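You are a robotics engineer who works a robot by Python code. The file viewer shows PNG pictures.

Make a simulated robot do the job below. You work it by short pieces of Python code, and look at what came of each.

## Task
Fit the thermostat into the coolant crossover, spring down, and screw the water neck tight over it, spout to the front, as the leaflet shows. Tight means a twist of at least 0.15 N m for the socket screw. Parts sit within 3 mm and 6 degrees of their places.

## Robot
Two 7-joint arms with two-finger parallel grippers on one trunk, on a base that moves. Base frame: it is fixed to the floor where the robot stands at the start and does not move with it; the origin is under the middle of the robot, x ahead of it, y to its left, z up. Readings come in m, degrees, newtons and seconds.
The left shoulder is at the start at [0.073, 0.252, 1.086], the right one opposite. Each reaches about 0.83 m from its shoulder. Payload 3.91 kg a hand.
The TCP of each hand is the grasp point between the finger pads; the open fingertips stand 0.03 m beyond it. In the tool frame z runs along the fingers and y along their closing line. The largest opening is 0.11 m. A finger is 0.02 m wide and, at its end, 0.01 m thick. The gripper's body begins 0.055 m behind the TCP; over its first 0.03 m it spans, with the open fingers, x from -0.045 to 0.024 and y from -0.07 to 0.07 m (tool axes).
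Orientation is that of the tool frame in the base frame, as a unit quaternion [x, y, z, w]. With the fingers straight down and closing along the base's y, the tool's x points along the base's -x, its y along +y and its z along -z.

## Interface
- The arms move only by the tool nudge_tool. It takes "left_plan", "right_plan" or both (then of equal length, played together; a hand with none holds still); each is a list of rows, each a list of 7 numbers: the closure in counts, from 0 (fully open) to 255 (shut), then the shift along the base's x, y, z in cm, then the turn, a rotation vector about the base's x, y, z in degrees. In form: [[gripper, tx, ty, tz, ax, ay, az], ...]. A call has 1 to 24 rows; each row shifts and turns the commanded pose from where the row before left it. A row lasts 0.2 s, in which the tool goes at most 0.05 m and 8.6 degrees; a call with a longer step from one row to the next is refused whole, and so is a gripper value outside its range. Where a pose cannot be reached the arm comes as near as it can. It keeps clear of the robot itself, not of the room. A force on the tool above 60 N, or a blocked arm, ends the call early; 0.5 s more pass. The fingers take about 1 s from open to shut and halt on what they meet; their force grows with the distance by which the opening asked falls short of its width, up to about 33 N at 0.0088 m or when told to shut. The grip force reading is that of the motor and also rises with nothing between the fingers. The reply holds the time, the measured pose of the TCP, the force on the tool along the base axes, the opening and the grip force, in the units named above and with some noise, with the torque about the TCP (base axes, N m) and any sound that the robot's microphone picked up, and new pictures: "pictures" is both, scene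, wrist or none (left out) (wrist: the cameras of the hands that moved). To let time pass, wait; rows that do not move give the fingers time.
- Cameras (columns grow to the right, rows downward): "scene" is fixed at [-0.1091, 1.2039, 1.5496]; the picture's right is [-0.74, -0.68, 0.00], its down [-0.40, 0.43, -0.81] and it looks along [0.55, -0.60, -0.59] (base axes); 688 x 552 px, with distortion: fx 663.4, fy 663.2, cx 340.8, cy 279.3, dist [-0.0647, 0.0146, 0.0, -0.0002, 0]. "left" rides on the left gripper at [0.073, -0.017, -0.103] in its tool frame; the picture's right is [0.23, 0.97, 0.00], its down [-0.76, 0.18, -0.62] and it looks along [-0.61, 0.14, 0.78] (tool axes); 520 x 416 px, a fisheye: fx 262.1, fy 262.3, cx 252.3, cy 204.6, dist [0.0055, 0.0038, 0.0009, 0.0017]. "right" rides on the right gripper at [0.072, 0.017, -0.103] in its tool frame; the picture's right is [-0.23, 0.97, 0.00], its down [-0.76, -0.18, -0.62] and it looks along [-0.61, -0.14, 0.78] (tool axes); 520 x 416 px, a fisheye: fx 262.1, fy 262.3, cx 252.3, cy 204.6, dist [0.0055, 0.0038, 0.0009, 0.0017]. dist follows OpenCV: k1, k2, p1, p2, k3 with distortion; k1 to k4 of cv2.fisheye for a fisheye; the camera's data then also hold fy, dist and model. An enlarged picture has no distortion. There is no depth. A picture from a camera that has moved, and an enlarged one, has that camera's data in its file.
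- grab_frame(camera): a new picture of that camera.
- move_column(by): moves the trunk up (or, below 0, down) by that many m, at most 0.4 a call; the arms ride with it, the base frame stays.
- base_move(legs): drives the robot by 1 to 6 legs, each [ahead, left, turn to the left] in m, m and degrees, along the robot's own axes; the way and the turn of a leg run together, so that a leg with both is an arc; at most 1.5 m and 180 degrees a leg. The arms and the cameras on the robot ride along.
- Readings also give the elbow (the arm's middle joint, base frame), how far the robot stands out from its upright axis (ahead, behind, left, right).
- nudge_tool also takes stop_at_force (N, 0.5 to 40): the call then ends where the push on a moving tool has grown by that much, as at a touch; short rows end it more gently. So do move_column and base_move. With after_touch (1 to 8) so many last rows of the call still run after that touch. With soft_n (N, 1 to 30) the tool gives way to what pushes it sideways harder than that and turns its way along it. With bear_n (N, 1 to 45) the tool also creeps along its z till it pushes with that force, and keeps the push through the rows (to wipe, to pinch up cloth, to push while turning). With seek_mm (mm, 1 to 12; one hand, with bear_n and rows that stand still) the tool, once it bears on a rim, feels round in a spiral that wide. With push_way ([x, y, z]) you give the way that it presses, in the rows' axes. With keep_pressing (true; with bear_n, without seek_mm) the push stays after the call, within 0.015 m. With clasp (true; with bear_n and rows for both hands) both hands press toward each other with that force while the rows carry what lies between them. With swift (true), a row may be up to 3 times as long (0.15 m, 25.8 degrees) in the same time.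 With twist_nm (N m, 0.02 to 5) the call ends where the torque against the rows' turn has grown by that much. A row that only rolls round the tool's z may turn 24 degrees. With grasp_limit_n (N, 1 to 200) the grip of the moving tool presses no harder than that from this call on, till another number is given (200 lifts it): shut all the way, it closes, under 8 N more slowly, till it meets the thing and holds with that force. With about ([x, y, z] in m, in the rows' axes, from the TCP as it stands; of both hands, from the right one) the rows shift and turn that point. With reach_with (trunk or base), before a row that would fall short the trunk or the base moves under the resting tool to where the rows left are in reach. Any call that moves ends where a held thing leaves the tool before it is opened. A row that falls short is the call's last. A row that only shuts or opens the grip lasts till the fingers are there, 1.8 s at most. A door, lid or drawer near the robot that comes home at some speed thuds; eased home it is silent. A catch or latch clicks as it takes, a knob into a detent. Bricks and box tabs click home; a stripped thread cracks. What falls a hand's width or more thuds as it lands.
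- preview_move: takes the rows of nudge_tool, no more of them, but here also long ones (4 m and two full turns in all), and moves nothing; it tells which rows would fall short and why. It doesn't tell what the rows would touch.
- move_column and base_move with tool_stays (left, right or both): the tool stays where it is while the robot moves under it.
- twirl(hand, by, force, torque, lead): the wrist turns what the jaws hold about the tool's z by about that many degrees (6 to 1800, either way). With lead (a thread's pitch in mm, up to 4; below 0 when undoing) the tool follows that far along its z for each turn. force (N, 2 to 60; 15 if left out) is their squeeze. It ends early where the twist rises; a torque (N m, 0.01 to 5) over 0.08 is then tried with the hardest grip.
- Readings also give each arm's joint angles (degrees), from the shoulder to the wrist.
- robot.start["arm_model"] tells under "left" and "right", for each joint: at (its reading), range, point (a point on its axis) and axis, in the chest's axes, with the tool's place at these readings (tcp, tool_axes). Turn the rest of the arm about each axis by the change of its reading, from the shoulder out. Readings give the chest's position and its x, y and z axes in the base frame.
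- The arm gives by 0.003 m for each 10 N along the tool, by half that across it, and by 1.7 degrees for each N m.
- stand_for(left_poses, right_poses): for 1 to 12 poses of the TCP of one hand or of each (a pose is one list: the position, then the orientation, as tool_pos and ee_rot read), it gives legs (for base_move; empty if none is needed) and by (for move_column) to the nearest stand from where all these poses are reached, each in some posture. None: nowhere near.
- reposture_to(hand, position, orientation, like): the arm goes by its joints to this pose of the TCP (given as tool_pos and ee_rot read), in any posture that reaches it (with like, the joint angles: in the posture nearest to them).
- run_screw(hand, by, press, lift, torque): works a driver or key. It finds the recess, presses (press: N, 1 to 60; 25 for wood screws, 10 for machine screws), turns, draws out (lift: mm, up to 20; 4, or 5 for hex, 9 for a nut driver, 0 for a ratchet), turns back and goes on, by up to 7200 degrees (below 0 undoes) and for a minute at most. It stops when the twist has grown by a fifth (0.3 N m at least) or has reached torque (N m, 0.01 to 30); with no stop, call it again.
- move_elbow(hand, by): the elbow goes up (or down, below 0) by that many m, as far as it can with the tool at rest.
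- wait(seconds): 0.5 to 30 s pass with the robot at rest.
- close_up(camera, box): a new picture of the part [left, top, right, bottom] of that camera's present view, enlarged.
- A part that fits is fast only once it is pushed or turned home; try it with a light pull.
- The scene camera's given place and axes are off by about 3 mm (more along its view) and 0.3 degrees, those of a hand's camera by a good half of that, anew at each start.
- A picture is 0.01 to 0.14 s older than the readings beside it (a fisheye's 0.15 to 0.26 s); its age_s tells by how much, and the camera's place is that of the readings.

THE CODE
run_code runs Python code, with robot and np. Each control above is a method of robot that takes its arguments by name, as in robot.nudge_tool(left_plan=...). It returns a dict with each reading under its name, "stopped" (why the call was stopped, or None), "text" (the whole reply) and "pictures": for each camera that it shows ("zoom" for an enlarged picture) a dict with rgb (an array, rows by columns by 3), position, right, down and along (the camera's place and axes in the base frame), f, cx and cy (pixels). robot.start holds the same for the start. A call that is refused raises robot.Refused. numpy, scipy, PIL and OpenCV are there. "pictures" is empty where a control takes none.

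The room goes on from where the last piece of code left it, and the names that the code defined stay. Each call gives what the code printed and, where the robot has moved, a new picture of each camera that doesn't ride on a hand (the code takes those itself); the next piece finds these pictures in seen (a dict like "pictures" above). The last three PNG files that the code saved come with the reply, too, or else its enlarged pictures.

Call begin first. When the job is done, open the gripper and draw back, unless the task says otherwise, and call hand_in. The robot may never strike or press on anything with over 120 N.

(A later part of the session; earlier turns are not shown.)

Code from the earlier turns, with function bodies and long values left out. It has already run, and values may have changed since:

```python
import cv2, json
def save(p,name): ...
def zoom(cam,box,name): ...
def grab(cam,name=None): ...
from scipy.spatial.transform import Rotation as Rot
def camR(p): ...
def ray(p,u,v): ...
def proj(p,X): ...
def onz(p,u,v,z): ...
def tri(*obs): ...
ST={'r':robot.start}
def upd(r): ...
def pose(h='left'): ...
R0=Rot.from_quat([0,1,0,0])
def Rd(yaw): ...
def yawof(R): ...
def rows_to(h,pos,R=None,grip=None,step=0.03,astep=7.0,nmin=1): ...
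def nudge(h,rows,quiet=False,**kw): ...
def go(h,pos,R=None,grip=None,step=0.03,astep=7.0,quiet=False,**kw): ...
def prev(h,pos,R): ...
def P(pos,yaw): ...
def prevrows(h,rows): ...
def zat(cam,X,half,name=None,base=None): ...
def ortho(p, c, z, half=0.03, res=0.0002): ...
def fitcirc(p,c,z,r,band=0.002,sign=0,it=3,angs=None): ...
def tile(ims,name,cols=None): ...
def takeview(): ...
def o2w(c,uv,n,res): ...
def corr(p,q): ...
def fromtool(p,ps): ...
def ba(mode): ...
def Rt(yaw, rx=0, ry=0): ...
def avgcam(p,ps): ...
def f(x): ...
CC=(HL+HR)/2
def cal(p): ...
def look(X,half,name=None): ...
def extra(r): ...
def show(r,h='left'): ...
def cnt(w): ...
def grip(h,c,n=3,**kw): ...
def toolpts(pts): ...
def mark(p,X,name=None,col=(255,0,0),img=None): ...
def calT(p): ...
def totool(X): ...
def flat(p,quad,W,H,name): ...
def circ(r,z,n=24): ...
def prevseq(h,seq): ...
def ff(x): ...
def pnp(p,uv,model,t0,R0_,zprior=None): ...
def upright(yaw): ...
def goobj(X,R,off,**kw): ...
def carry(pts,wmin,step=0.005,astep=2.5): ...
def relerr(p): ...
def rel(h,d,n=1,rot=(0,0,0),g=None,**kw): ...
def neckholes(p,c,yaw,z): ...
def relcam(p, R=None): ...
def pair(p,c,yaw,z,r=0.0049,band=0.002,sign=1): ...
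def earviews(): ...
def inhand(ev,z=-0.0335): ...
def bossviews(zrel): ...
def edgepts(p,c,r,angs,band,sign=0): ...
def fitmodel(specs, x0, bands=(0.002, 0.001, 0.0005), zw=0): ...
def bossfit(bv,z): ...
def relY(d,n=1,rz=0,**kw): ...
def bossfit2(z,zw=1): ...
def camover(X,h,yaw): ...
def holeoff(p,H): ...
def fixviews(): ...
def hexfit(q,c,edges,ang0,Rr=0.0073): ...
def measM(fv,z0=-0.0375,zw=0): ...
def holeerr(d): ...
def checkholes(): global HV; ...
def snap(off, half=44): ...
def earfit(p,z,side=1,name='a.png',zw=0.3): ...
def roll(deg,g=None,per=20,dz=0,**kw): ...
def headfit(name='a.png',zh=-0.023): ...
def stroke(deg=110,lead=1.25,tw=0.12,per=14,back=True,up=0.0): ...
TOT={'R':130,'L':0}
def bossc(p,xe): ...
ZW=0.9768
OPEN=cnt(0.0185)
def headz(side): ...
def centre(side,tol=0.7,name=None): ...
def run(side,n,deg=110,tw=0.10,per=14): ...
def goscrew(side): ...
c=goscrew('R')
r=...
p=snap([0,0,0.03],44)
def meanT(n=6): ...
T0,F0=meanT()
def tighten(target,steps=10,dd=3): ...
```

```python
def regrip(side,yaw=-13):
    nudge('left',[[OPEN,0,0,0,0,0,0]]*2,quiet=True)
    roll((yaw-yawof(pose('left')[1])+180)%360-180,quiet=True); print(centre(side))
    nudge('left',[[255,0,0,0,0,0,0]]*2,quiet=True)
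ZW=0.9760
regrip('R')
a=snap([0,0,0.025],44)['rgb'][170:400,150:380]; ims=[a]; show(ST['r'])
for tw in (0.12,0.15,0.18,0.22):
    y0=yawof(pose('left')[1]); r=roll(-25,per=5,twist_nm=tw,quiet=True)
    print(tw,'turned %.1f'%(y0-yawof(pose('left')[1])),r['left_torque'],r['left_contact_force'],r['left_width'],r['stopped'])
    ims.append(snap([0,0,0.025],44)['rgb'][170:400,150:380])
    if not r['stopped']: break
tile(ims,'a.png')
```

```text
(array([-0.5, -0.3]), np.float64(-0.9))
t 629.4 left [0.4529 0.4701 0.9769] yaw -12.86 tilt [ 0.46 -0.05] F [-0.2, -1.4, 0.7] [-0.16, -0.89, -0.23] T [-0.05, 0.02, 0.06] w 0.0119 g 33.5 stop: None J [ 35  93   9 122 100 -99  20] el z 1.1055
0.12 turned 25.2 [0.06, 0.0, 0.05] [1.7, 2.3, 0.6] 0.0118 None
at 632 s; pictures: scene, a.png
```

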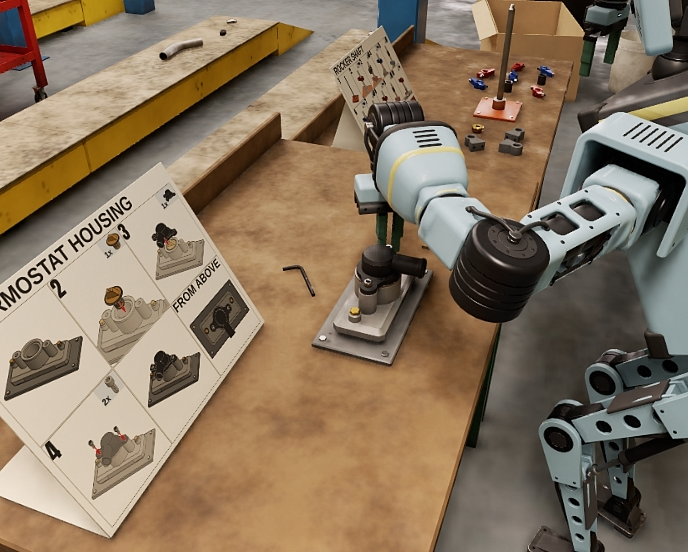

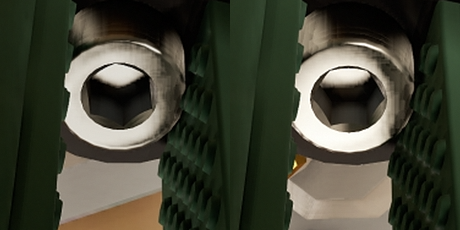

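```python
nudge('left',[[OPEN,0,0,0,0,0,0]]*2,quiet=True)
rel('left',[0,0,45],6)
go('left',[0.55,0.50,1.02],Rd(-29),grip=cnt(0.04),step=0.015)
go('left',[0.61,0.53,0.97],Rd(-29),step=0.015)
upd(robot.wait(seconds=0.7)); KY1=look([0.58,0.55,0.864],70,'a.png')
go('left',[0.60,0.55,0.97],Rd(50),step=0.015)
upd(robot.wait(seconds=0.7)); KY2=look([0.58,0.55,0.864],70,'b.png')
tile([ortho(KY1,[0.585,0.55],0.867,0.06,0.0002),ortho(KY2,[0.585,0.55],0.867,0.06,0.0002)],'c.png')
```

```text
t 634.4 left [0.4534 0.4714 1.021 ] yaw -38.07 tilt [ 0.21 -0.44] F [0.7, 0.1, 0.0]  T [-0.03, 0.02, 0.02] w 0.0189 g 0.1 stop: None J [  33  100   16  118  108 -100   -7] el z 1.1464
  >> left joints allow a turn about the tool's z of: [160.0, -200.0]
t 636.2 left [0.55   0.4985 1.0209] yaw -28.85 tilt [-0.08  0.14] F [-0.2, -0.4, 0.4]  T [0.03, -0.02, 0.05] w 0.0401 g 0.0 stop: None J [  6 119  24  96 116 -84 -12] el z 1.2296
  >> left joints allow a turn about the tool's z of: [160.0, -200.0]
t 637.8 left [0.6114 0.5311 0.966 ] yaw -28.96 tilt [0.06 0.22] F [-0.2, 0.3, 0.2]  T [0.05, 0.02, 0.03] w 0.0401 g 0.0 stop: None J [-11 125  27  80 119 -76 -22] el z 1.2173
  >> left joints allow a turn about the tool's z of: [150.0, -210.0]
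t 641.3 left [0.5999 0.5497 0.9697] yaw 50.05 tilt [0.16 0.2 ] F [-0.2, 0.3, 0.1]  T [0.03, 0.0, 0.0] w 0.0401 g 0.0 stop: None J [ -5 128  15  80 126 -72  52] el z 1.2388
  >> left joints allow a turn about the tool's z of: [230.0, -130.0]
at 642 s; pictures: scene, a.png, b.png, c.png
```

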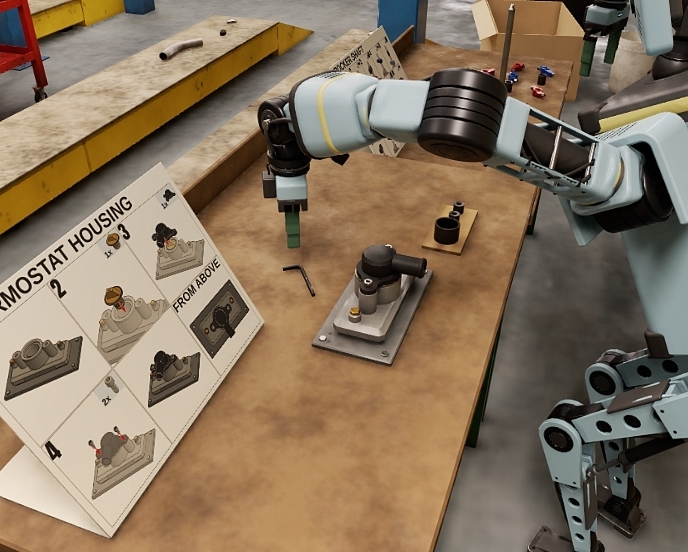

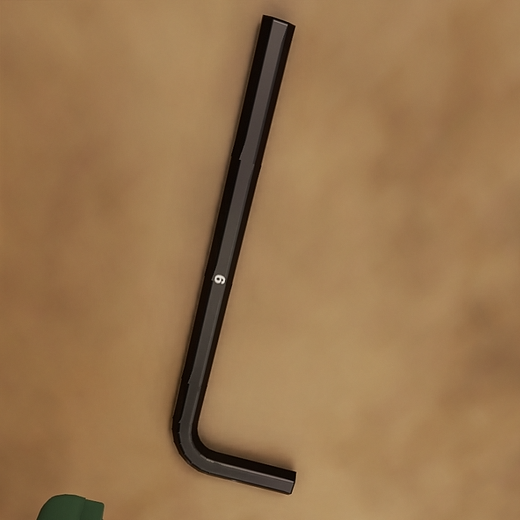

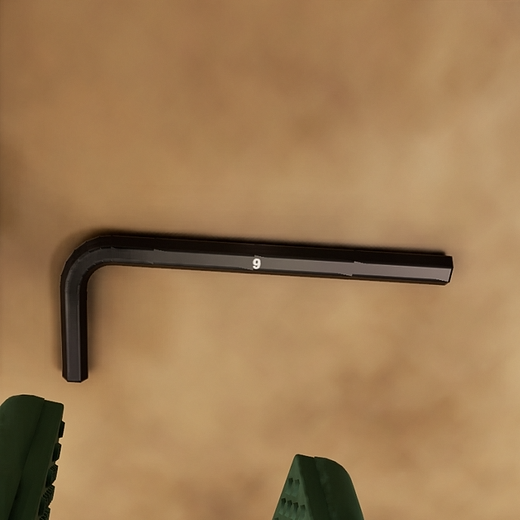

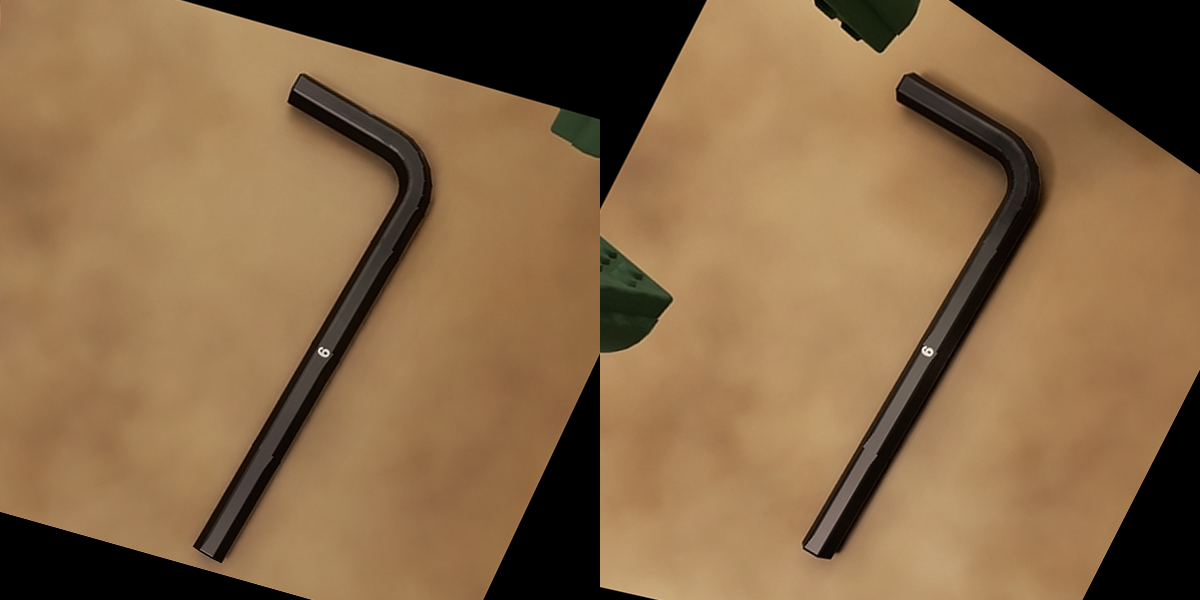

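```python
def dirv(a): return np.array([np.cos(np.radians(a)),np.sin(np.radians(a)),0.])
def Rxz(x,z): return Rot.from_matrix(np.stack([x,np.cross(z,x),z],1))
KC=np.array([0.6125,0.5237,0.864]); KA=150.5
print(pose('right')[0],ST['r']['right_joint angles'],ST['r']['right_elbow'],ST['r']['chest position'])
for az,C in ((60,[0.57,0.20,1.02]),(45,[0.58,0.18,1.02]),(75,[0.55,0.20,1.02]),(90,[0.53,0.20,1.02])):
    C=np.array(C); z=dirv(az); Ra=Rxz(dirv(az-90),z); Rb=Rxz(np.array([0,0,1.]),z)
    T=C-z*(0.09-0.018+0.03)
    print(az,'R:',prevseq('right',[(T-z*0.05+[0,0,0.03],Rb),(T-z*0.05,Ra),(T,Ra),(T,Rb)]))
    print(az,'L:',prevseq('left',[(C-z*0.03+[0,0,0.06],Rd(az)),(C-z*0.03+[0,0,0.027],Rd(az)),(C+[0,0,0.08],Rd(az-90)),(C+[0,0,0.08],Rd(az-180)),(C+[0,0,0.02],Rd(az-180))]))
```

```text
[ 0.4335 -0.201   1.1264] [147.9, 52.5, -75.0, 121.8, -54.8, 110.2, -101.9] [0.3503, -0.4743, 1.1943] [0.1354, 0.0267, 1.0945]
60 R: every row is in reach
60 L: every row is in reach
45 R: right hand would fall short: row 1, 2, 3, 4 (row 1: joint 4 at its end (1 is at the shoulder); short by 0.079 m and 41.0 degrees; another posture of the arm reaches the last pose; with reach_with the robot looks for a place from which the rows are in reach)
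45 L: left hand would fall short: row 1, 3, 4 (row 1: joint 2 at its end (1 is at the shoulder); short by 0.006 m and 0.0 degrees; another posture of the arm reaches the last pose; with reach_with the robot looks for a place from which the rows are in reach)
75 R: every row is in reach
75 L: every row is in reach
90 R: every row is in reach
90 L: every row is in reach
at 642 s; pictures: scene
```

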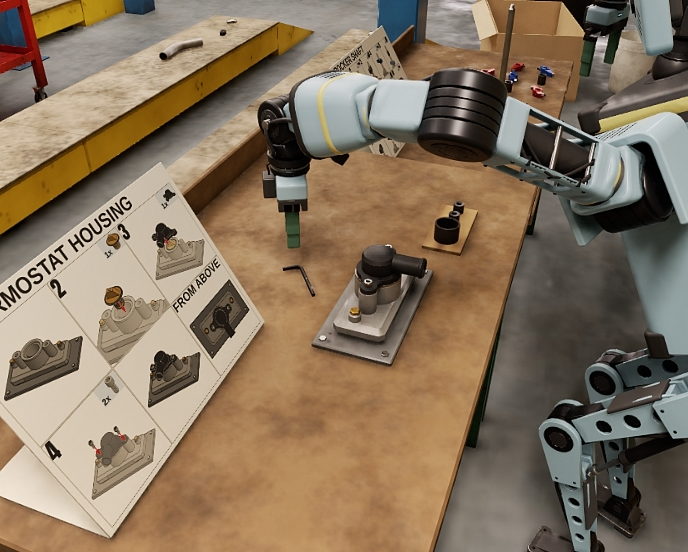

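```python
AZ=75; HC=np.array([0.565,0.22,1.02]); zR=dirv(AZ); Ra=Rxz(dirv(AZ-90),zR); Rb=Rxz(np.array([0,0,1.]),zR)
TR=HC-zR*(0.09-0.018+0.03)
print(prevseq('right',[(TR-zR*0.06+[0,0,0.05],Rb),(TR-zR*0.06,Ra),(TR,Ra),(TR,Rb)]))
r=go('right',TR-zR*0.06+[0,0,0.05],Rb,grip=cnt(0.035),step=0.015,astep=6); print(r['right_elbow'])
```

```text
every row is in reach
t 646.8 right [0.5234 0.0634 1.0694] yaw -105.11 tilt [14.94 55.31] F [-0.9, 0.0, 0.0]  T [0.02, -0.03, -0.01] w 0.0353 g 0.1 stop: None J [ 133   40 -106  127  -46  -16  -41] el z 1.1341
  >> right joints allow a turn about the tool's z of: [360.0, -170.0]
[0.4214, -0.4186, 1.1341]
at 647 s; pictures: scene
```

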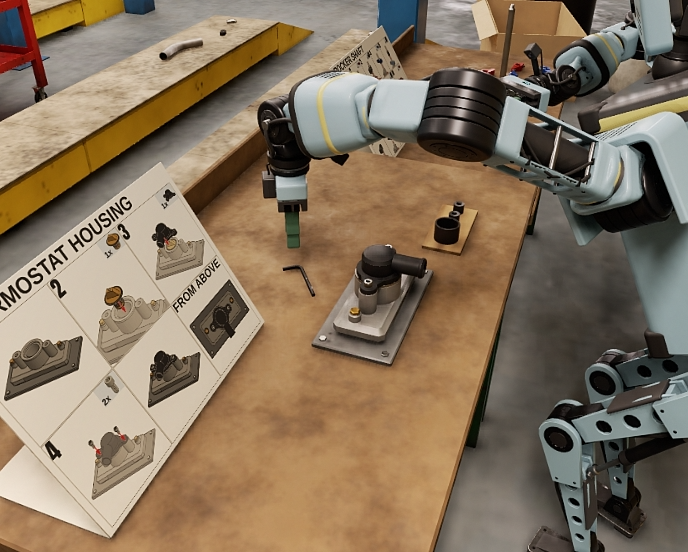

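```python
KG=KC+dirv(KA)*0.034
go('left',[KG[0],KG[1],0.93],Rd(KA-180),grip=cnt(0.022),step=0.012)
def keyview(z,half=75,name='a.png'):
    p=snap([0,0,-z],half); q=relcam(p,R0); o=ortho(q,[-0.01,0],z,0.06,0.0002).copy()
    cv2.drawMarker(o,(300,250),(255,0,0),cv2.MARKER_CROSS,21,1); cv2.line(o,(300,0),(300,599),(255,0,0),1)
    tile([p['rgb'],o],name); return p,q
p,q=keyview(0.867-pose('left')[0][2])
```

```text
t 649.6 left [0.5832 0.539  0.9304] yaw -29.55 tilt [-0.11  0.03] F [-0.3, -0.4, -0.3]  T [-0.01, 0.02, 0.0] w 0.0219 g 0.1 stop: None J [ -9 119  24  87 114 -73 -20] el z 1.199
  >> left joints allow a turn about the tool's z of: [150.0, -210.0]
at 650 s; pictures: scene, a.png
```

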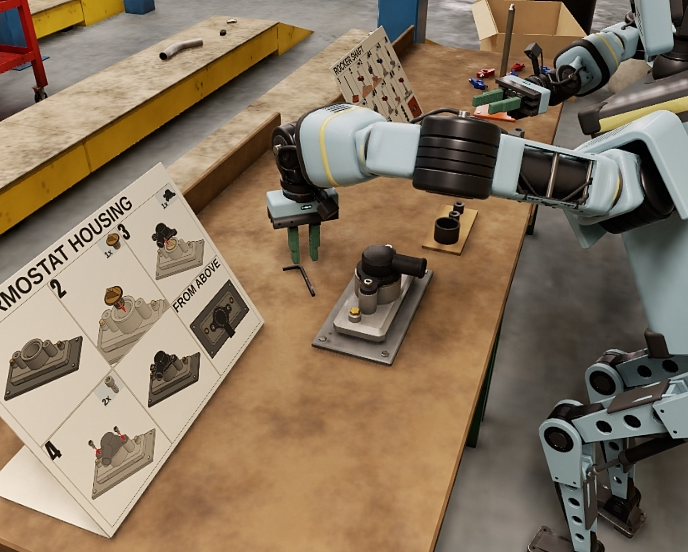

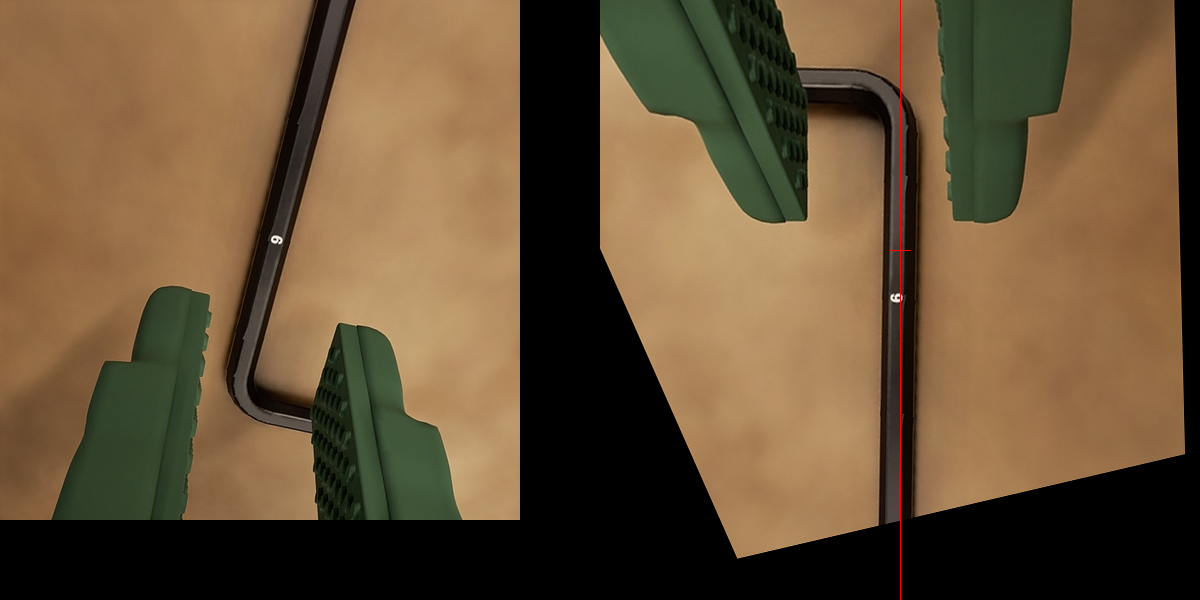

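```python
relY([0,0.5,-30],7,-0.7,quiet=True,stop_at_force=3)
r=relY([0,0,-14],14,stop_at_force=3)
r=upd(robot.wait(seconds=0.5)); show(r); KPOSE=pose('left')
nudge('left',[[c,0,0,0,0,0,0] for c in (cnt(0.016),cnt(0.011),cnt(0.007),cnt(0.003),255,255)])
p,q=keyview(-0.024,85); zat('scene',KG+[0,0,0.01],50,'b.png');
```

```text
t 655.5 left [0.5831 0.5407 0.8882] yaw -30.02 tilt [0. 0.] F [-0.6, -1.0, -0.7]  T [0.01, -0.02, -0.01] w 0.0219 g 0.0 stop: stopped in row 14 (left hand): the force on the tool changed by as much as was asked; the commanded pose now lies on the row's line, as far along as the tool got J [-14 119  24  87 113 -68 -20] el z 1.1885
  >> left joints allow a turn about the tool's z of: [150.0, -210.0] | stopped in row 14 (left hand): the force on the tool changed by as much as was asked; the commanded pose now lies on the row's line, as far along as the tool got
t 656.0 left [0.5831 0.5407 0.8882] yaw -30.02 tilt [0. 0.] F [0.5, -0.1, 0.9] [0.0, -0.08, 0.51] T [0.0, -0.02, -0.01] w 0.0219 g 0.1 stop: None J [-14 119  24  87 113 -68 -20] el z 1.1885
t 662.3 left [0.5831 0.5407 0.8882] yaw -30.02 tilt [0. 0.] F [0.0, 0.3, -0.3] [0.06, 0.08, 0.08] T [0.0, -0.03, -0.01] w 0.0068 g 9.3 stop: None J [-14 119  24  87 113 -68 -20] el z 1.1855
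  >> left joints allow a turn about the tool's z of: [150.0, -210.0]
at 663 s; pictures: scene, a.png, b.png
```

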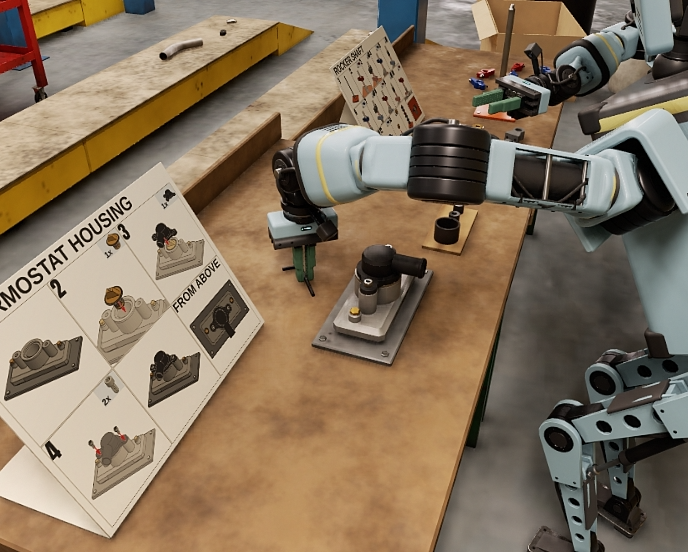

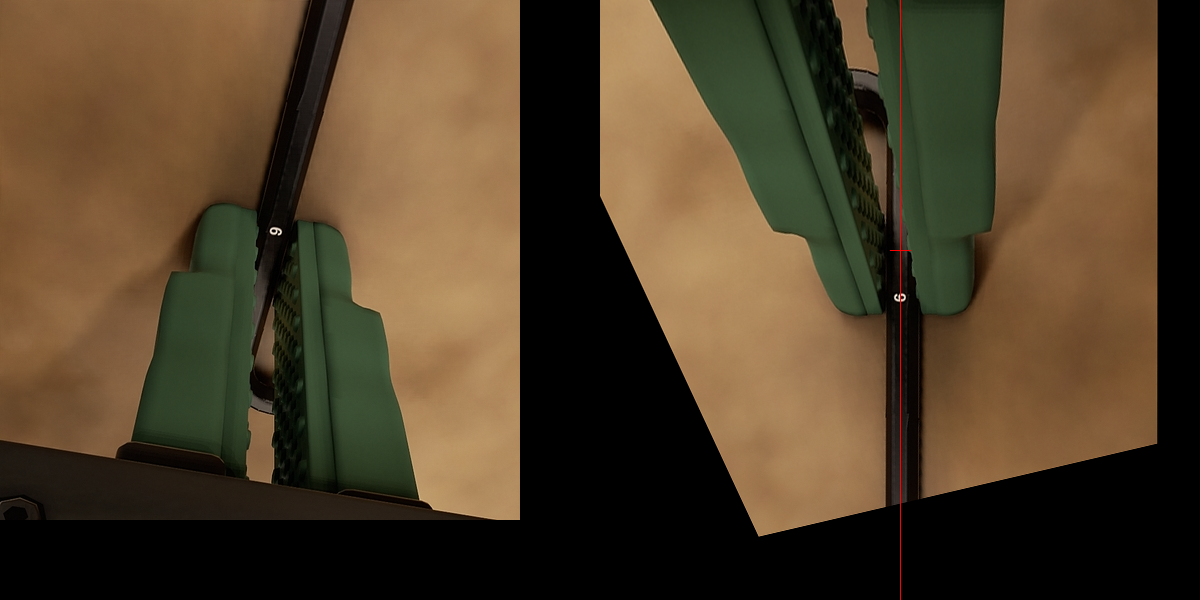

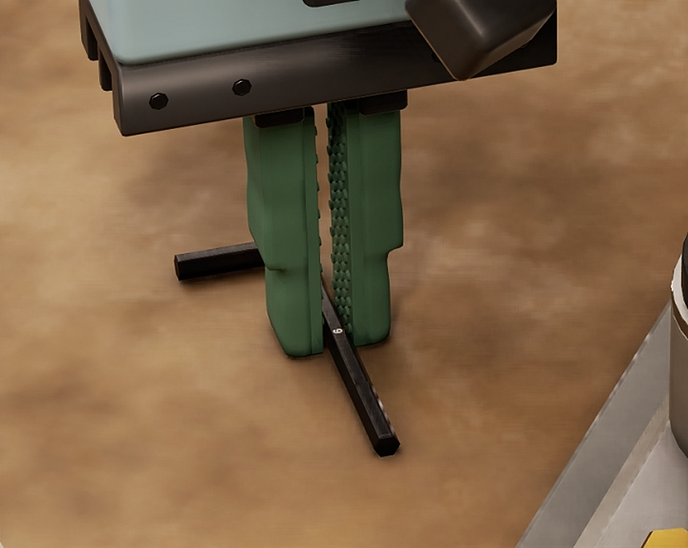

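```python
r=upd(robot.wait(seconds=1)); show(r)
r=nudge('left',[[255,0,0,0,0,0,0]]*3)
```

```text
t 664.0 left [0.5831 0.5407 0.8882] yaw -30.02 tilt [0. 0.] F [-0.7, -0.8, 0.6] [0.01, 0.34, -0.01] T [0.03, 0.04, -0.01] w 0.0068 g 9.5 stop: None J [-14 119  24  87 113 -68 -20] el z 1.1855
t 664.7 left [0.5831 0.5407 0.8882] yaw -30.02 tilt [0. 0.] F [0.0, 0.2, -0.5] [0.43, 0.0, 0.09] T [-0.02, 0.03, 0.03] w 0.0068 g 9.1 stop: None J [-14 119  24  87 113 -68 -20] el z 1.1855
  >> left joints allow a turn about the tool's z of: [150.0, -210.0]
at 665 s; pictures: scene
```

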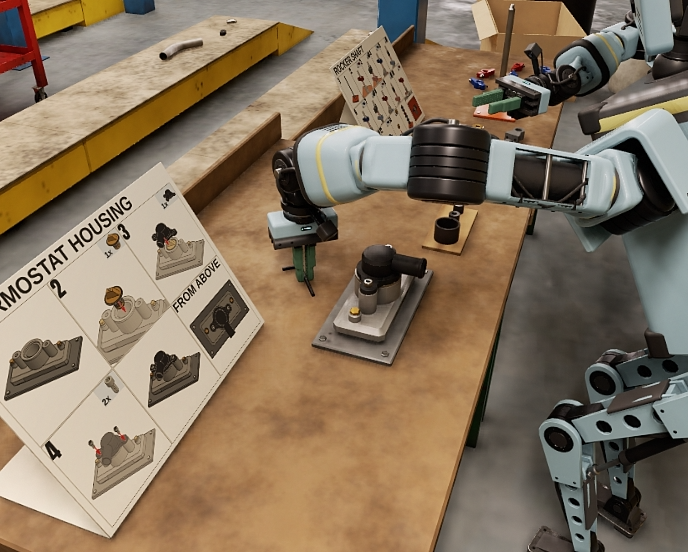

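```python
nudge('left',[[cnt(0.014),0,0,0,0,0,0]]*2)
nudge('left',[[255,0,0,0,0,0,0]]*3)
p,q=keyview(-0.024,85); show(ST['r']); zat('scene',KG+[0,0,0.01],50,'b.png');
```

```text
t 665.5 left [0.5831 0.5407 0.8882] yaw -30.02 tilt [0. 0.] F [-0.2, -0.3, 0.1] [-0.01, -0.07, -0.27] T [-0.03, 0.0, 0.01] w 0.0134 g 0.0 stop: None J [-14 119  24  87 113 -68 -20] el z 1.1855
  >> left joints allow a turn about the tool's z of: [150.0, -210.0]
t 666.5 left [0.5831 0.5407 0.8882] yaw -30.02 tilt [0. 0.] F [0.2, 0.5, 0.4] [-0.23, -0.09, -0.09] T [0.01, 0.03, 0.02] w 0.0059 g 33.2 stop: None J [-14 119  24  87 113 -68 -20] el z 1.1855
  >> left joints allow a turn about the tool's z of: [150.0, -210.0]
t 667.2 left [0.5831 0.5407 0.8882] yaw -30.02 tilt [0. 0.] F [-0.2, 0.8, -0.4] [-0.06, 0.08, -0.13] T [-0.02, -0.04, 0.01] w 0.0059 g 33.4 stop: None J [-14 119  24  87 113 -68 -20] el z 1.1855
at 667 s; pictures: scene, a.png, b.png
```

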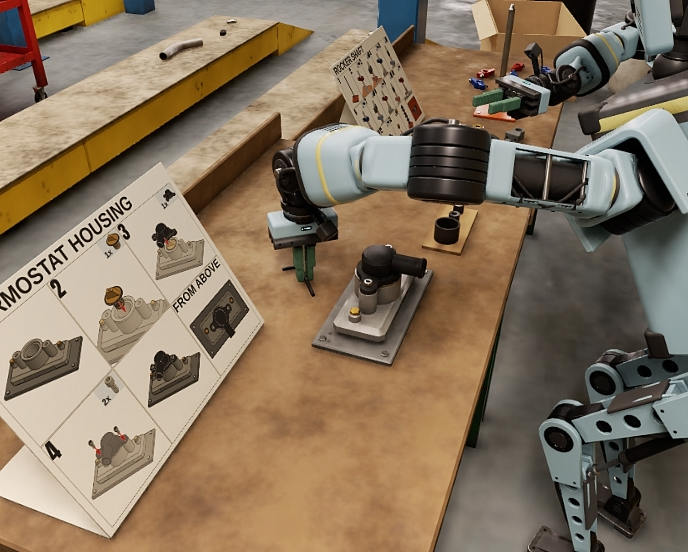

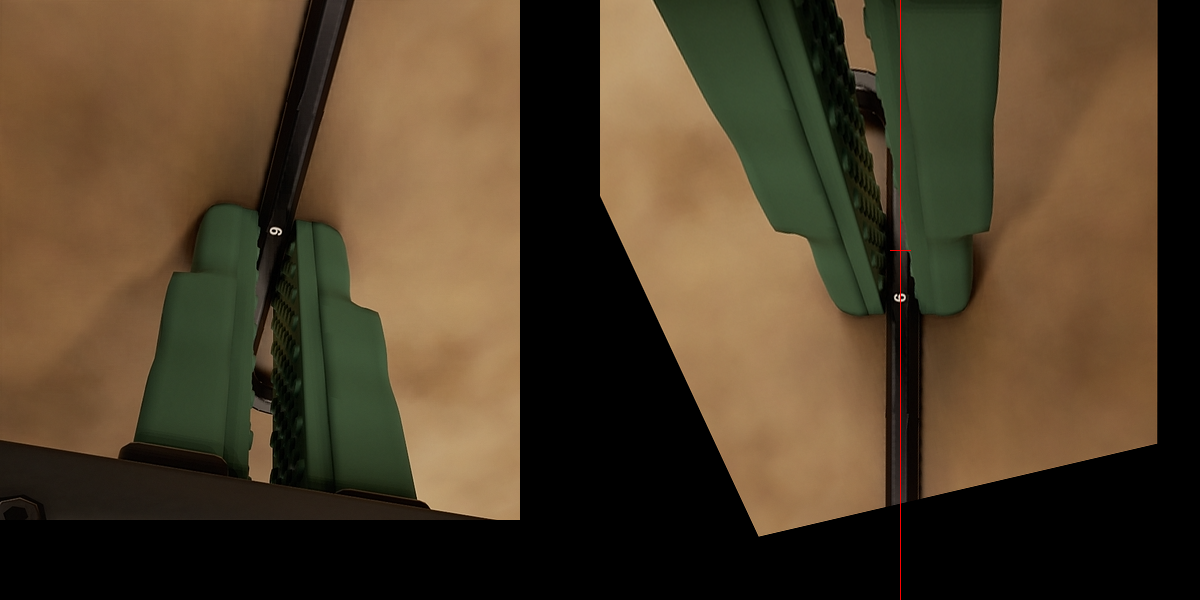

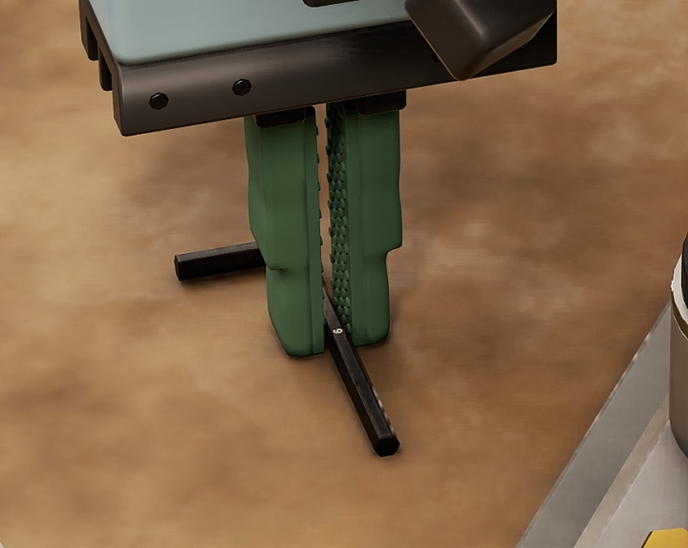

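```python
rel('left',[0,0,10],6)
a=zat('scene',KG+[0,0,0.01],50)
r=upd(robot.wait(seconds=4)); show(r)
b=zat('scene',KG+[0,0,0.01],50); tile([a['rgb'],b['rgb']],'b.png')
p,q=keyview(-0.024,85)
```

```text
t 668.7 left [0.5834 0.5396 0.9005] yaw -30.02 tilt [0. 0.] F [0.1, -0.2, -0.7]  T [0.02, 0.01, -0.02] w 0.0059 g 32.9 stop: None J [-13 119  24  87 113 -69 -20] el z 1.1908
  >> left joints allow a turn about the tool's z of: [150.0, -210.0]
t 672.7 left [0.5835 0.5396 0.9006] yaw -30.02 tilt [0. 0.] F [-0.4, -0.8, 0.4] [-0.04, -0.23, -0.23] T [-0.03, -0.03, 0.01] w 0.0059 g 33.2 stop: None J [-13 119  24  87 113 -69 -20] el z 1.1908
at 673 s; pictures: scene, b.png, a.png
```

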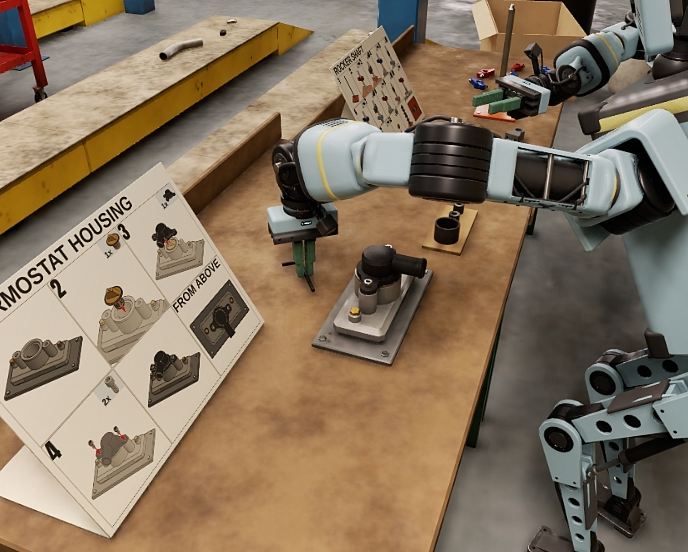

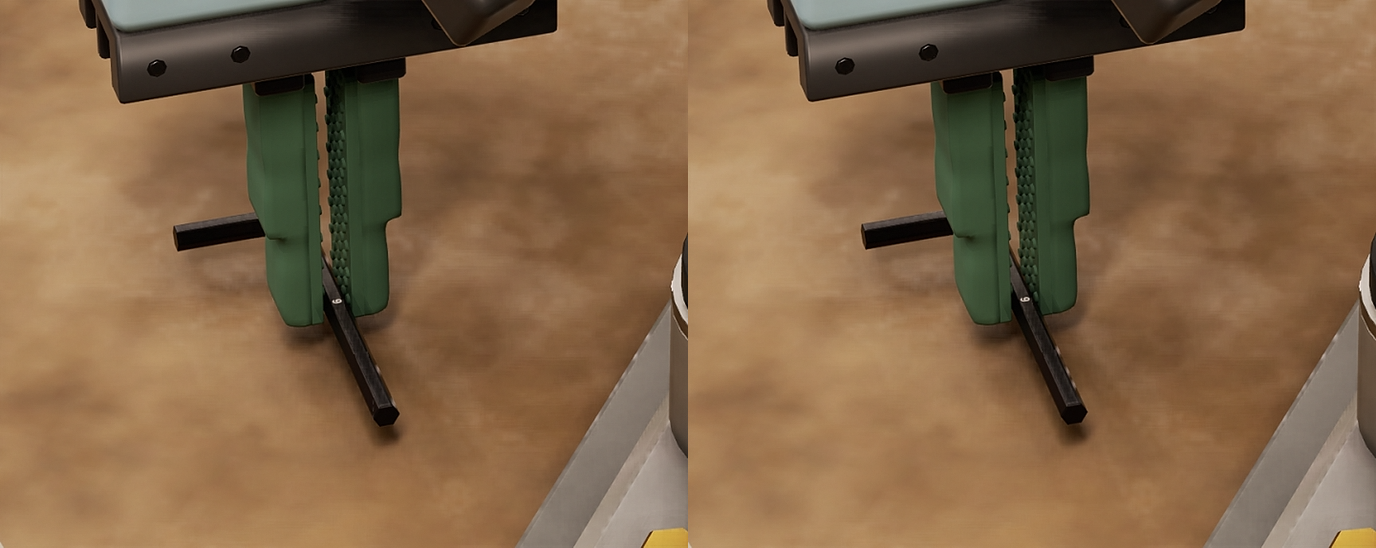

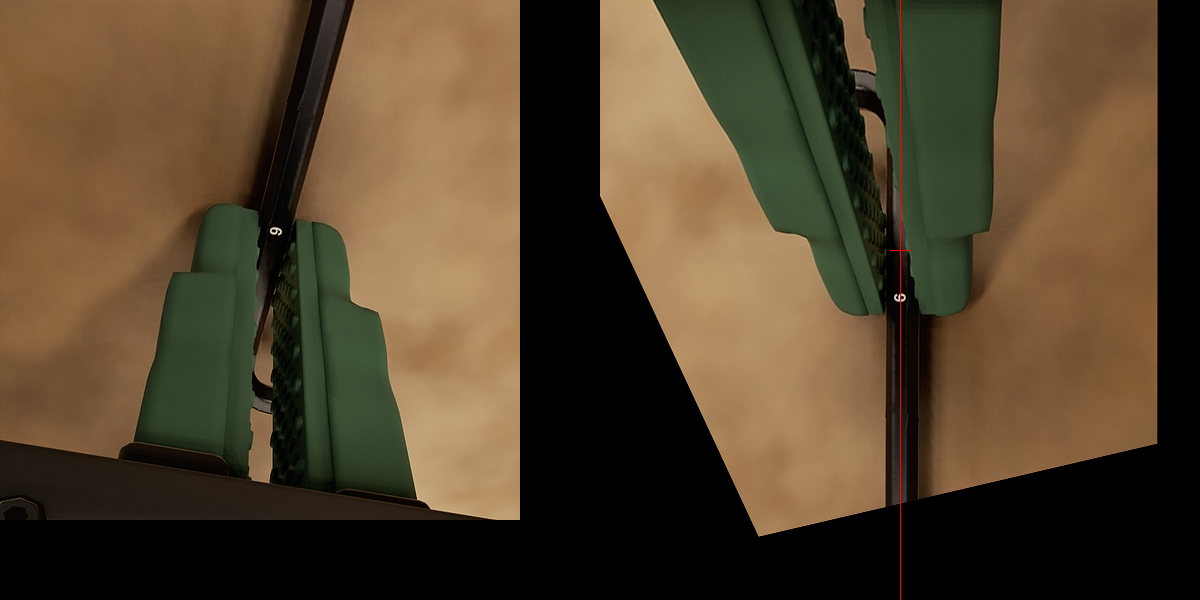

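```python
HC=np.array([0.575,0.23,1.0]); TR=HC-zR*(0.09-0.020+0.03); TL1=HC-zR*0.035+[0,0,0.027]
print(prevseq('left',[([0.63,0.42,0.925],Rd(20)),([0.62,0.30,0.94],Rd(AZ)),([0.60,0.26,1.027],Rd(AZ)),(TL1,Rd(AZ))]))
print(prevseq('right',[(TR-zR*0.05,Ra),(TR,Ra),(TR,Rb)]))
r=go('right',TR-zR*0.05,Ra,step=0.012,astep=6); print(r['right_elbow'])
ok=carry([([0.63,0.42,0.925],Rd(20)),([0.62,0.30,0.94],Rd(AZ)),([0.60,0.26,1.027],Rd(AZ)),(TL1,Rd(AZ))],0.004,step=0.006,astep=3)
upd(robot.wait(seconds=0.7)); grab('left','a.png'); grab('right','b.png'); zat('scene',HC-zR*0.07,70,'c.png');
```

```text
every row is in reach
every row is in reach
t 676.8 right [0.538  0.0866 1.0011] yaw 172.44 tilt [14.94 55.31] F [0.7, 0.6, -0.4]  T [-0.02, -0.02, -0.03] w 0.0353 g 0.1 stop: None J [105  36 -88 121 -13  -9  -1] el z 1.01
  >> right joints allow a turn about the tool's z of: [300.0, -250.0]
[0.4267, -0.3997, 1.01]
t 681.6 left [0.63   0.421  0.9242] yaw 19.92 tilt [-0.09 -0.13] F [0.8, 0.0, 0.0]  T [-0.01, 0.01, -0.01] w 0.0059 g 33.2 stop: None J [-17 136  28  89 122 -65  41] el z 1.2296
  >> left joints allow a turn about the tool's z of: [220.0, -140.0]
t 686.1 left [0.6175 0.301  0.9406] yaw 74.73 tilt [-0.14  0.18] F [0.2, 0.1, 0.0]  T [-0.01, -0.04, 0.03] w 0.0059 g 33.3 stop: None J [-24 140  46  97 116 -70 117] el z 1.2241
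  >> left joints allow a turn about the tool's z of: [290.0, -60.0]
t 690.0 left [0.6024 0.2597 1.0268] yaw 75.05 tilt [0.02 0.16] F [0.4, 1.0, 0.1]  T [0.01, 0.03, -0.02] w 0.0059 g 33.4 stop: None J [-18 142  55  97 120 -81 122] el z 1.2527
  >> left joints allow a turn about the tool's z of: [300.0, -50.0]
t 692.9 left [0.5657 0.1948 1.0269] yaw 75.14 tilt [ 0.39 -0.13] F [-0.3, 0.7, -0.2]  T [-0.01, 0.0, 0.04] w 0.0059 g 32.8 stop: None J [-22 144  65 105 118 -81 136] el z 1.2473
  >> left joints allow a turn about the tool's z of: [310.0, -40.0]
at 694 s; pictures: scene, a.png, b.png, c.png
```

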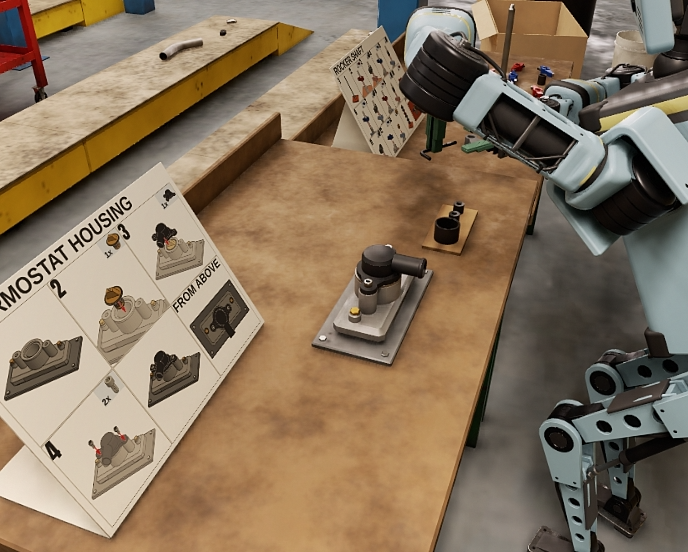

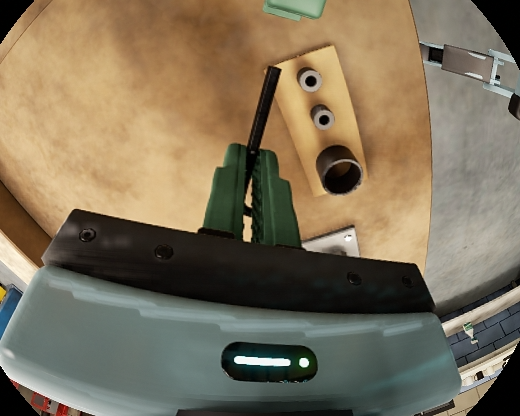

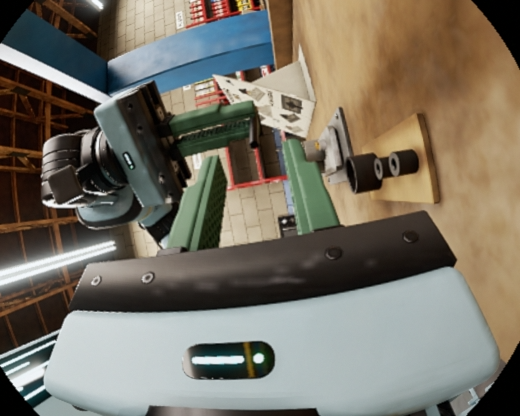

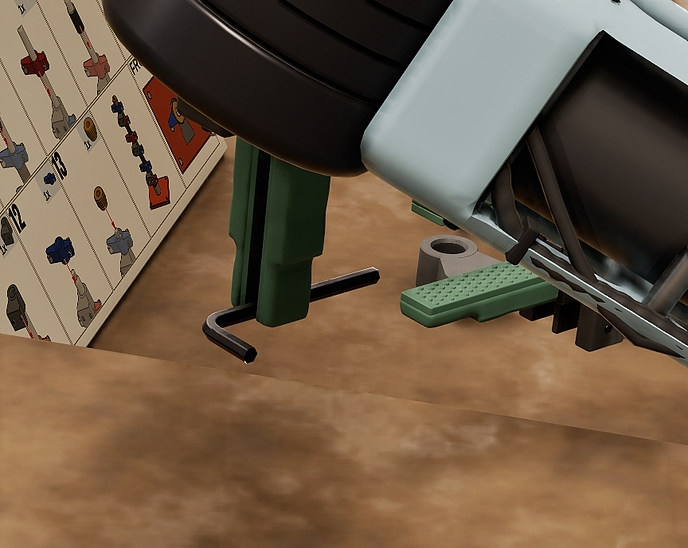

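```python
TR=HC-zR*(0.09-0.025+0.03)
tl,RL=pose('left'); KCnow=tl+RL.apply([-0.035,0,0.027]); print(KCnow-HC)
go('right',TR+(KCnow-HC)*0.5,Ra,grip=cnt(0.02),step=0.006,stop_at_force=3)
upd(robot.wait(seconds=0.7))
a=zat('left',HC-zR*0.07,70); b=zat('right',HC-zR*0.07,60); tile([a['rgb'],b['rgb']],'a.png'); zat('scene',HC-zR*0.07,45,'c.png');
```

```text
[ 0.0001 -0.0013 -0.0002]
t 696.2 right [0.5505 0.1355 0.9986] yaw 82.44 tilt [14.94 55.31] F [0.3, -0.6, 0.6]  T [-0.01, -0.02, -0.02] w 0.0194 g 0.2 stop: None J [105  27 -88 114 -13 -11  -2] el z 1.004
  >> right joints allow a turn about the tool's z of: [290.0, -260.0]
at 697 s; pictures: scene, a.png, c.png
```

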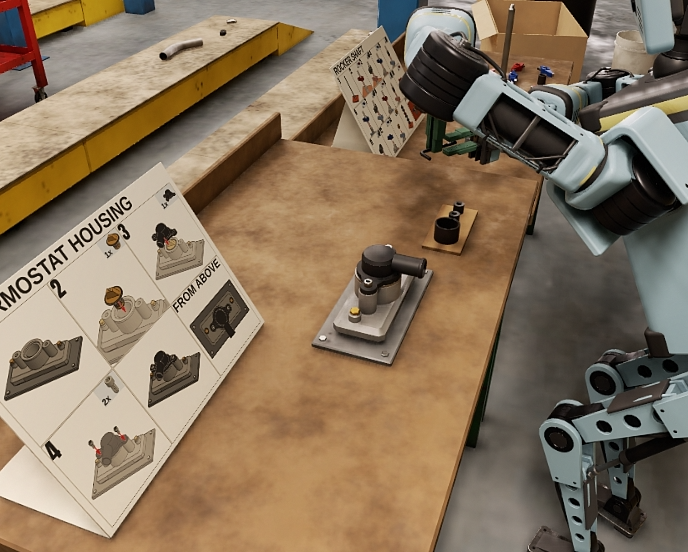

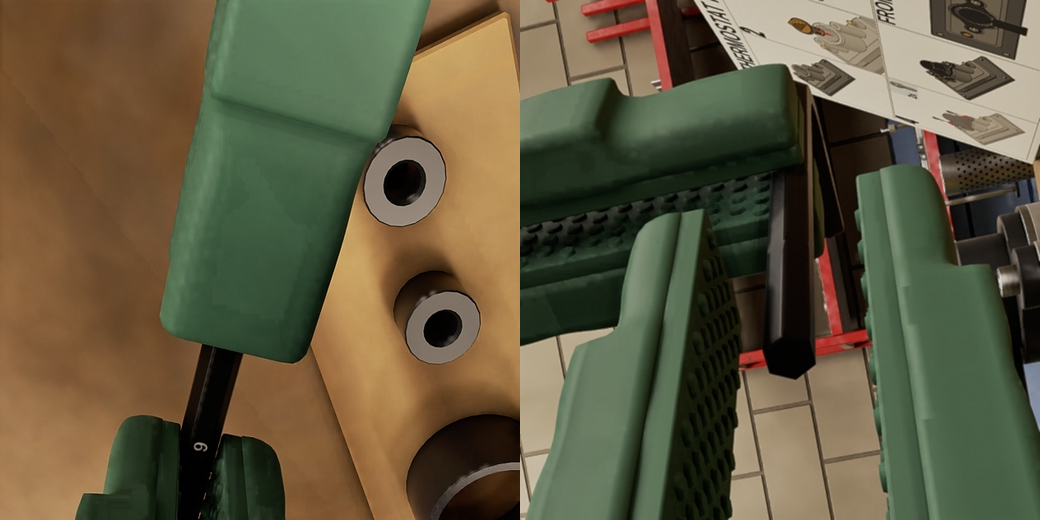

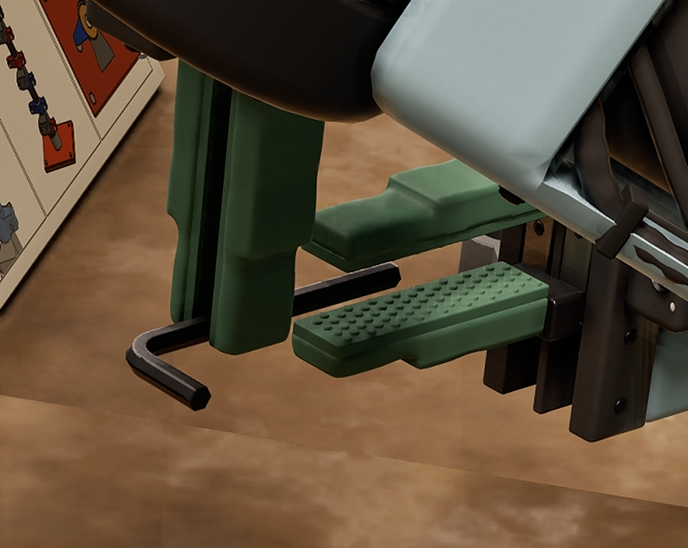

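```python
rel('right',[0,0,1.1],1)
r=nudge('right',[[255,0,0,0,0,0,0]]*3); show(r,'left')
if r['right_grasp_force']>25 and 0.003<r['right_width']<0.008:
    r=nudge('left',[[cnt(0.024),0,0,0,0,0,0]]*2); show(r,'right')
    rel('left',[0,0,45],6)
upd(robot.wait(seconds=0.7))
b=zat('right',HC-zR*0.05,70,'a.png'); zat('scene',HC-zR*0.05,45,'c.png');
```

```text
t 697.2 right [0.5502 0.137  1.0001] yaw 82.44 tilt [14.94 55.31] F [0.0, 0.6, -0.1]  T [0.01, 0.02, -0.02] w 0.0194 g 0.1 stop: None J [105  27 -88 114 -13 -11  -2] el z 1.0044
  >> right joints allow a turn about the tool's z of: [290.0, -260.0]
t 698.4 right [0.5517 0.1361 1.0015] yaw 82.48 tilt [14.86 55.33] F [-0.6, 0.7, 0.6] [0.15, -0.04, -0.07] T [-0.11, 0.04, -0.02] w 0.005 g 33.0 stop: None J [106  27 -89 114 -12 -11  -2] el z 1.0086
  >> right joints allow a turn about the tool's z of: [290.0, -260.0]
t 698.4 left [0.5659 0.195  1.0274] yaw 75.14 tilt [ 0.39 -0.13] F [-0.2, 0.2, -0.3] [-0.07, -0.23, 0.47] T [0.04, 0.0, 0.03] w 0.0059 g 32.8 stop: None J [-22 144  65 105 118 -81 135] el z 1.2463
  >> right joints allow a turn about the tool's z of: [290.0, -260.0]
t 699.2 left [0.5648 0.1959 1.0285] yaw 75.14 tilt [ 0.48 -0.06] F [-0.1, 0.2, -0.9] [-0.14, 0.06, -0.08] T [-0.01, 0.03, -0.01] w 0.024 g 0.1 stop: None J [-23 144  66 105 117 -82 136] el z 1.2453
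  >> left joints allow a turn about the tool's z of: [310.0, -40.0]
t 699.2 right [0.5515 0.136  1.0019] yaw 19.05 tilt [14.86 55.33] F [0.9, -0.4, -0.1] [-0.2, 0.19, 0.09] T [-0.04, 0.0, 0.02] w 0.005 g 32.6 stop: None J [106  27 -88 114 -13 -11  -2] el z 1.0084
  >> left joints allow a turn about the tool's z of: [310.0, -40.0]
t 700.8 left [0.5635 0.1959 1.0737] yaw 75.14 tilt [ 0.39 -0.13] F [-0.7, 0.0, 0.3]  T [-0.01, -0.04, 0.02] w 0.024 g 0.1 stop: None J [-19 145  68 101 122 -87 134] el z 1.2612
  >> left joints allow a turn about the tool's z of: [310.0, -40.0]
at 702 s; pictures: scene, a.png, c.png
```

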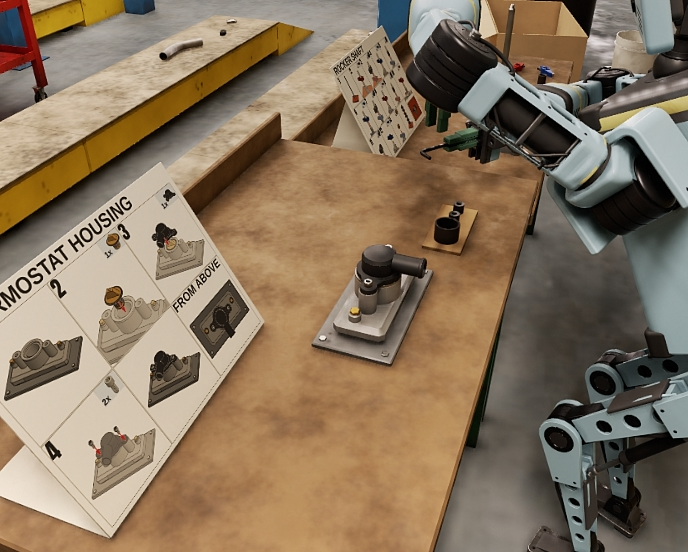

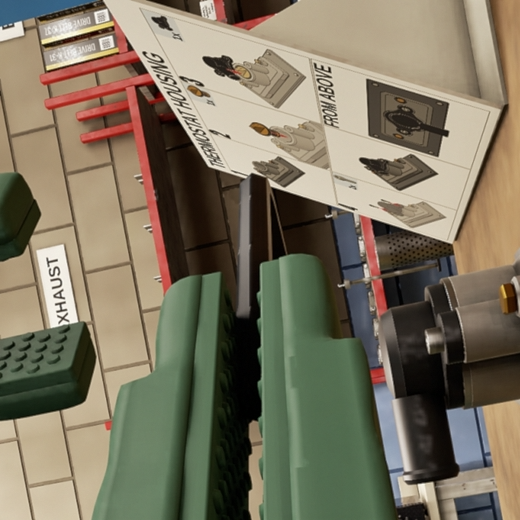

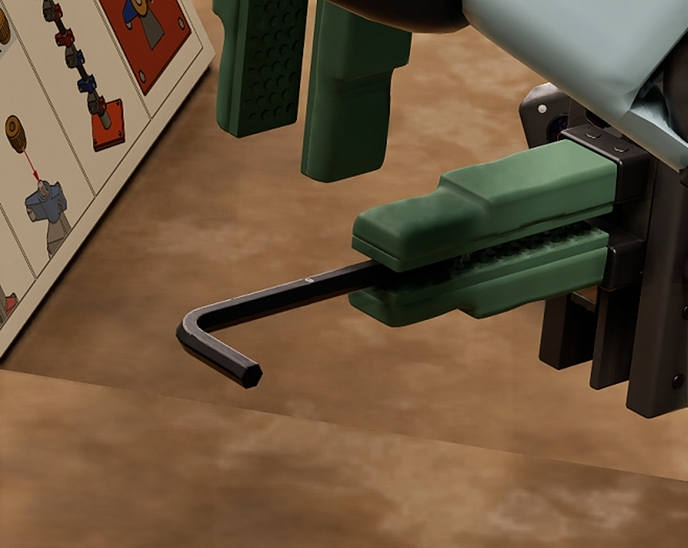

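```python
tr,RR=pose('right'); HOR=tr.copy()
go('left',HC+[0,0,0.085],Rd(AZ-60),step=0.01,astep=6)
go('left',HC+[0,0,0.085],Rd(AZ-180),step=0.01,astep=7)
r=go('right',None,Rb,astep=4)
go('left',HC+[0,0,0.05],Rd(AZ-180),step=0.006,stop_at_force=3)
G1=snap([0,0,0.06],55); save(G1,'a.png'); b=zat('right',HC+[0,0,0.0],50,'b.png'); zat('scene',HC,45,'c.png');
```

```text
t 704.2 left [0.576  0.2293 1.0851] yaw 15.17 tilt [-0.26  0.2 ] F [-0.6, 0.2, -0.3]  T [0.01, 0.01, 0.0] w 0.024 g 0.0 stop: None J [-24 141  75  98 118 -95  71] el z 1.2362
  >> left joints allow a turn about the tool's z of: [250.0, -110.0]
t 708.2 left [0.5742 0.2292 1.0847] yaw -105.44 tilt [-0.07  0.09] F [0.8, -0.3, 0.5]  T [-0.01, -0.04, -0.02] w 0.024 g 0.0 stop: None J [ -32  139   86   98  112 -101  -46] el z 1.2086
  >> left joints allow a turn about the tool's z of: [130.0, -230.0]
t 713.1 right [0.55   0.1359 1.0004] yaw -104.93 tilt [14.76 55.36] F [-0.2, 0.1, -0.4]  T [-0.01, -0.03, -0.01] w 0.005 g 33.1 stop: None J [ 122   25 -106  114  -51  -20  -42] el z 1.0839
  >> right joints allow a turn about the tool's z of: [360.0, -170.0]
t 714.9 left [0.5761 0.2308 1.0504] yaw -104.70 tilt [-0.07  0.09] F [0.5, 0.7, 0.0]  T [0.0, -0.02, 0.01] w 0.024 g 0.0 stop: None J [-34 138  84 101 110 -97 -45] el z 1.1943
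  >> left joints allow a turn about the tool's z of: [130.0, -220.0]
at 716 s; pictures: scene, a.png, b.png, c.png
```

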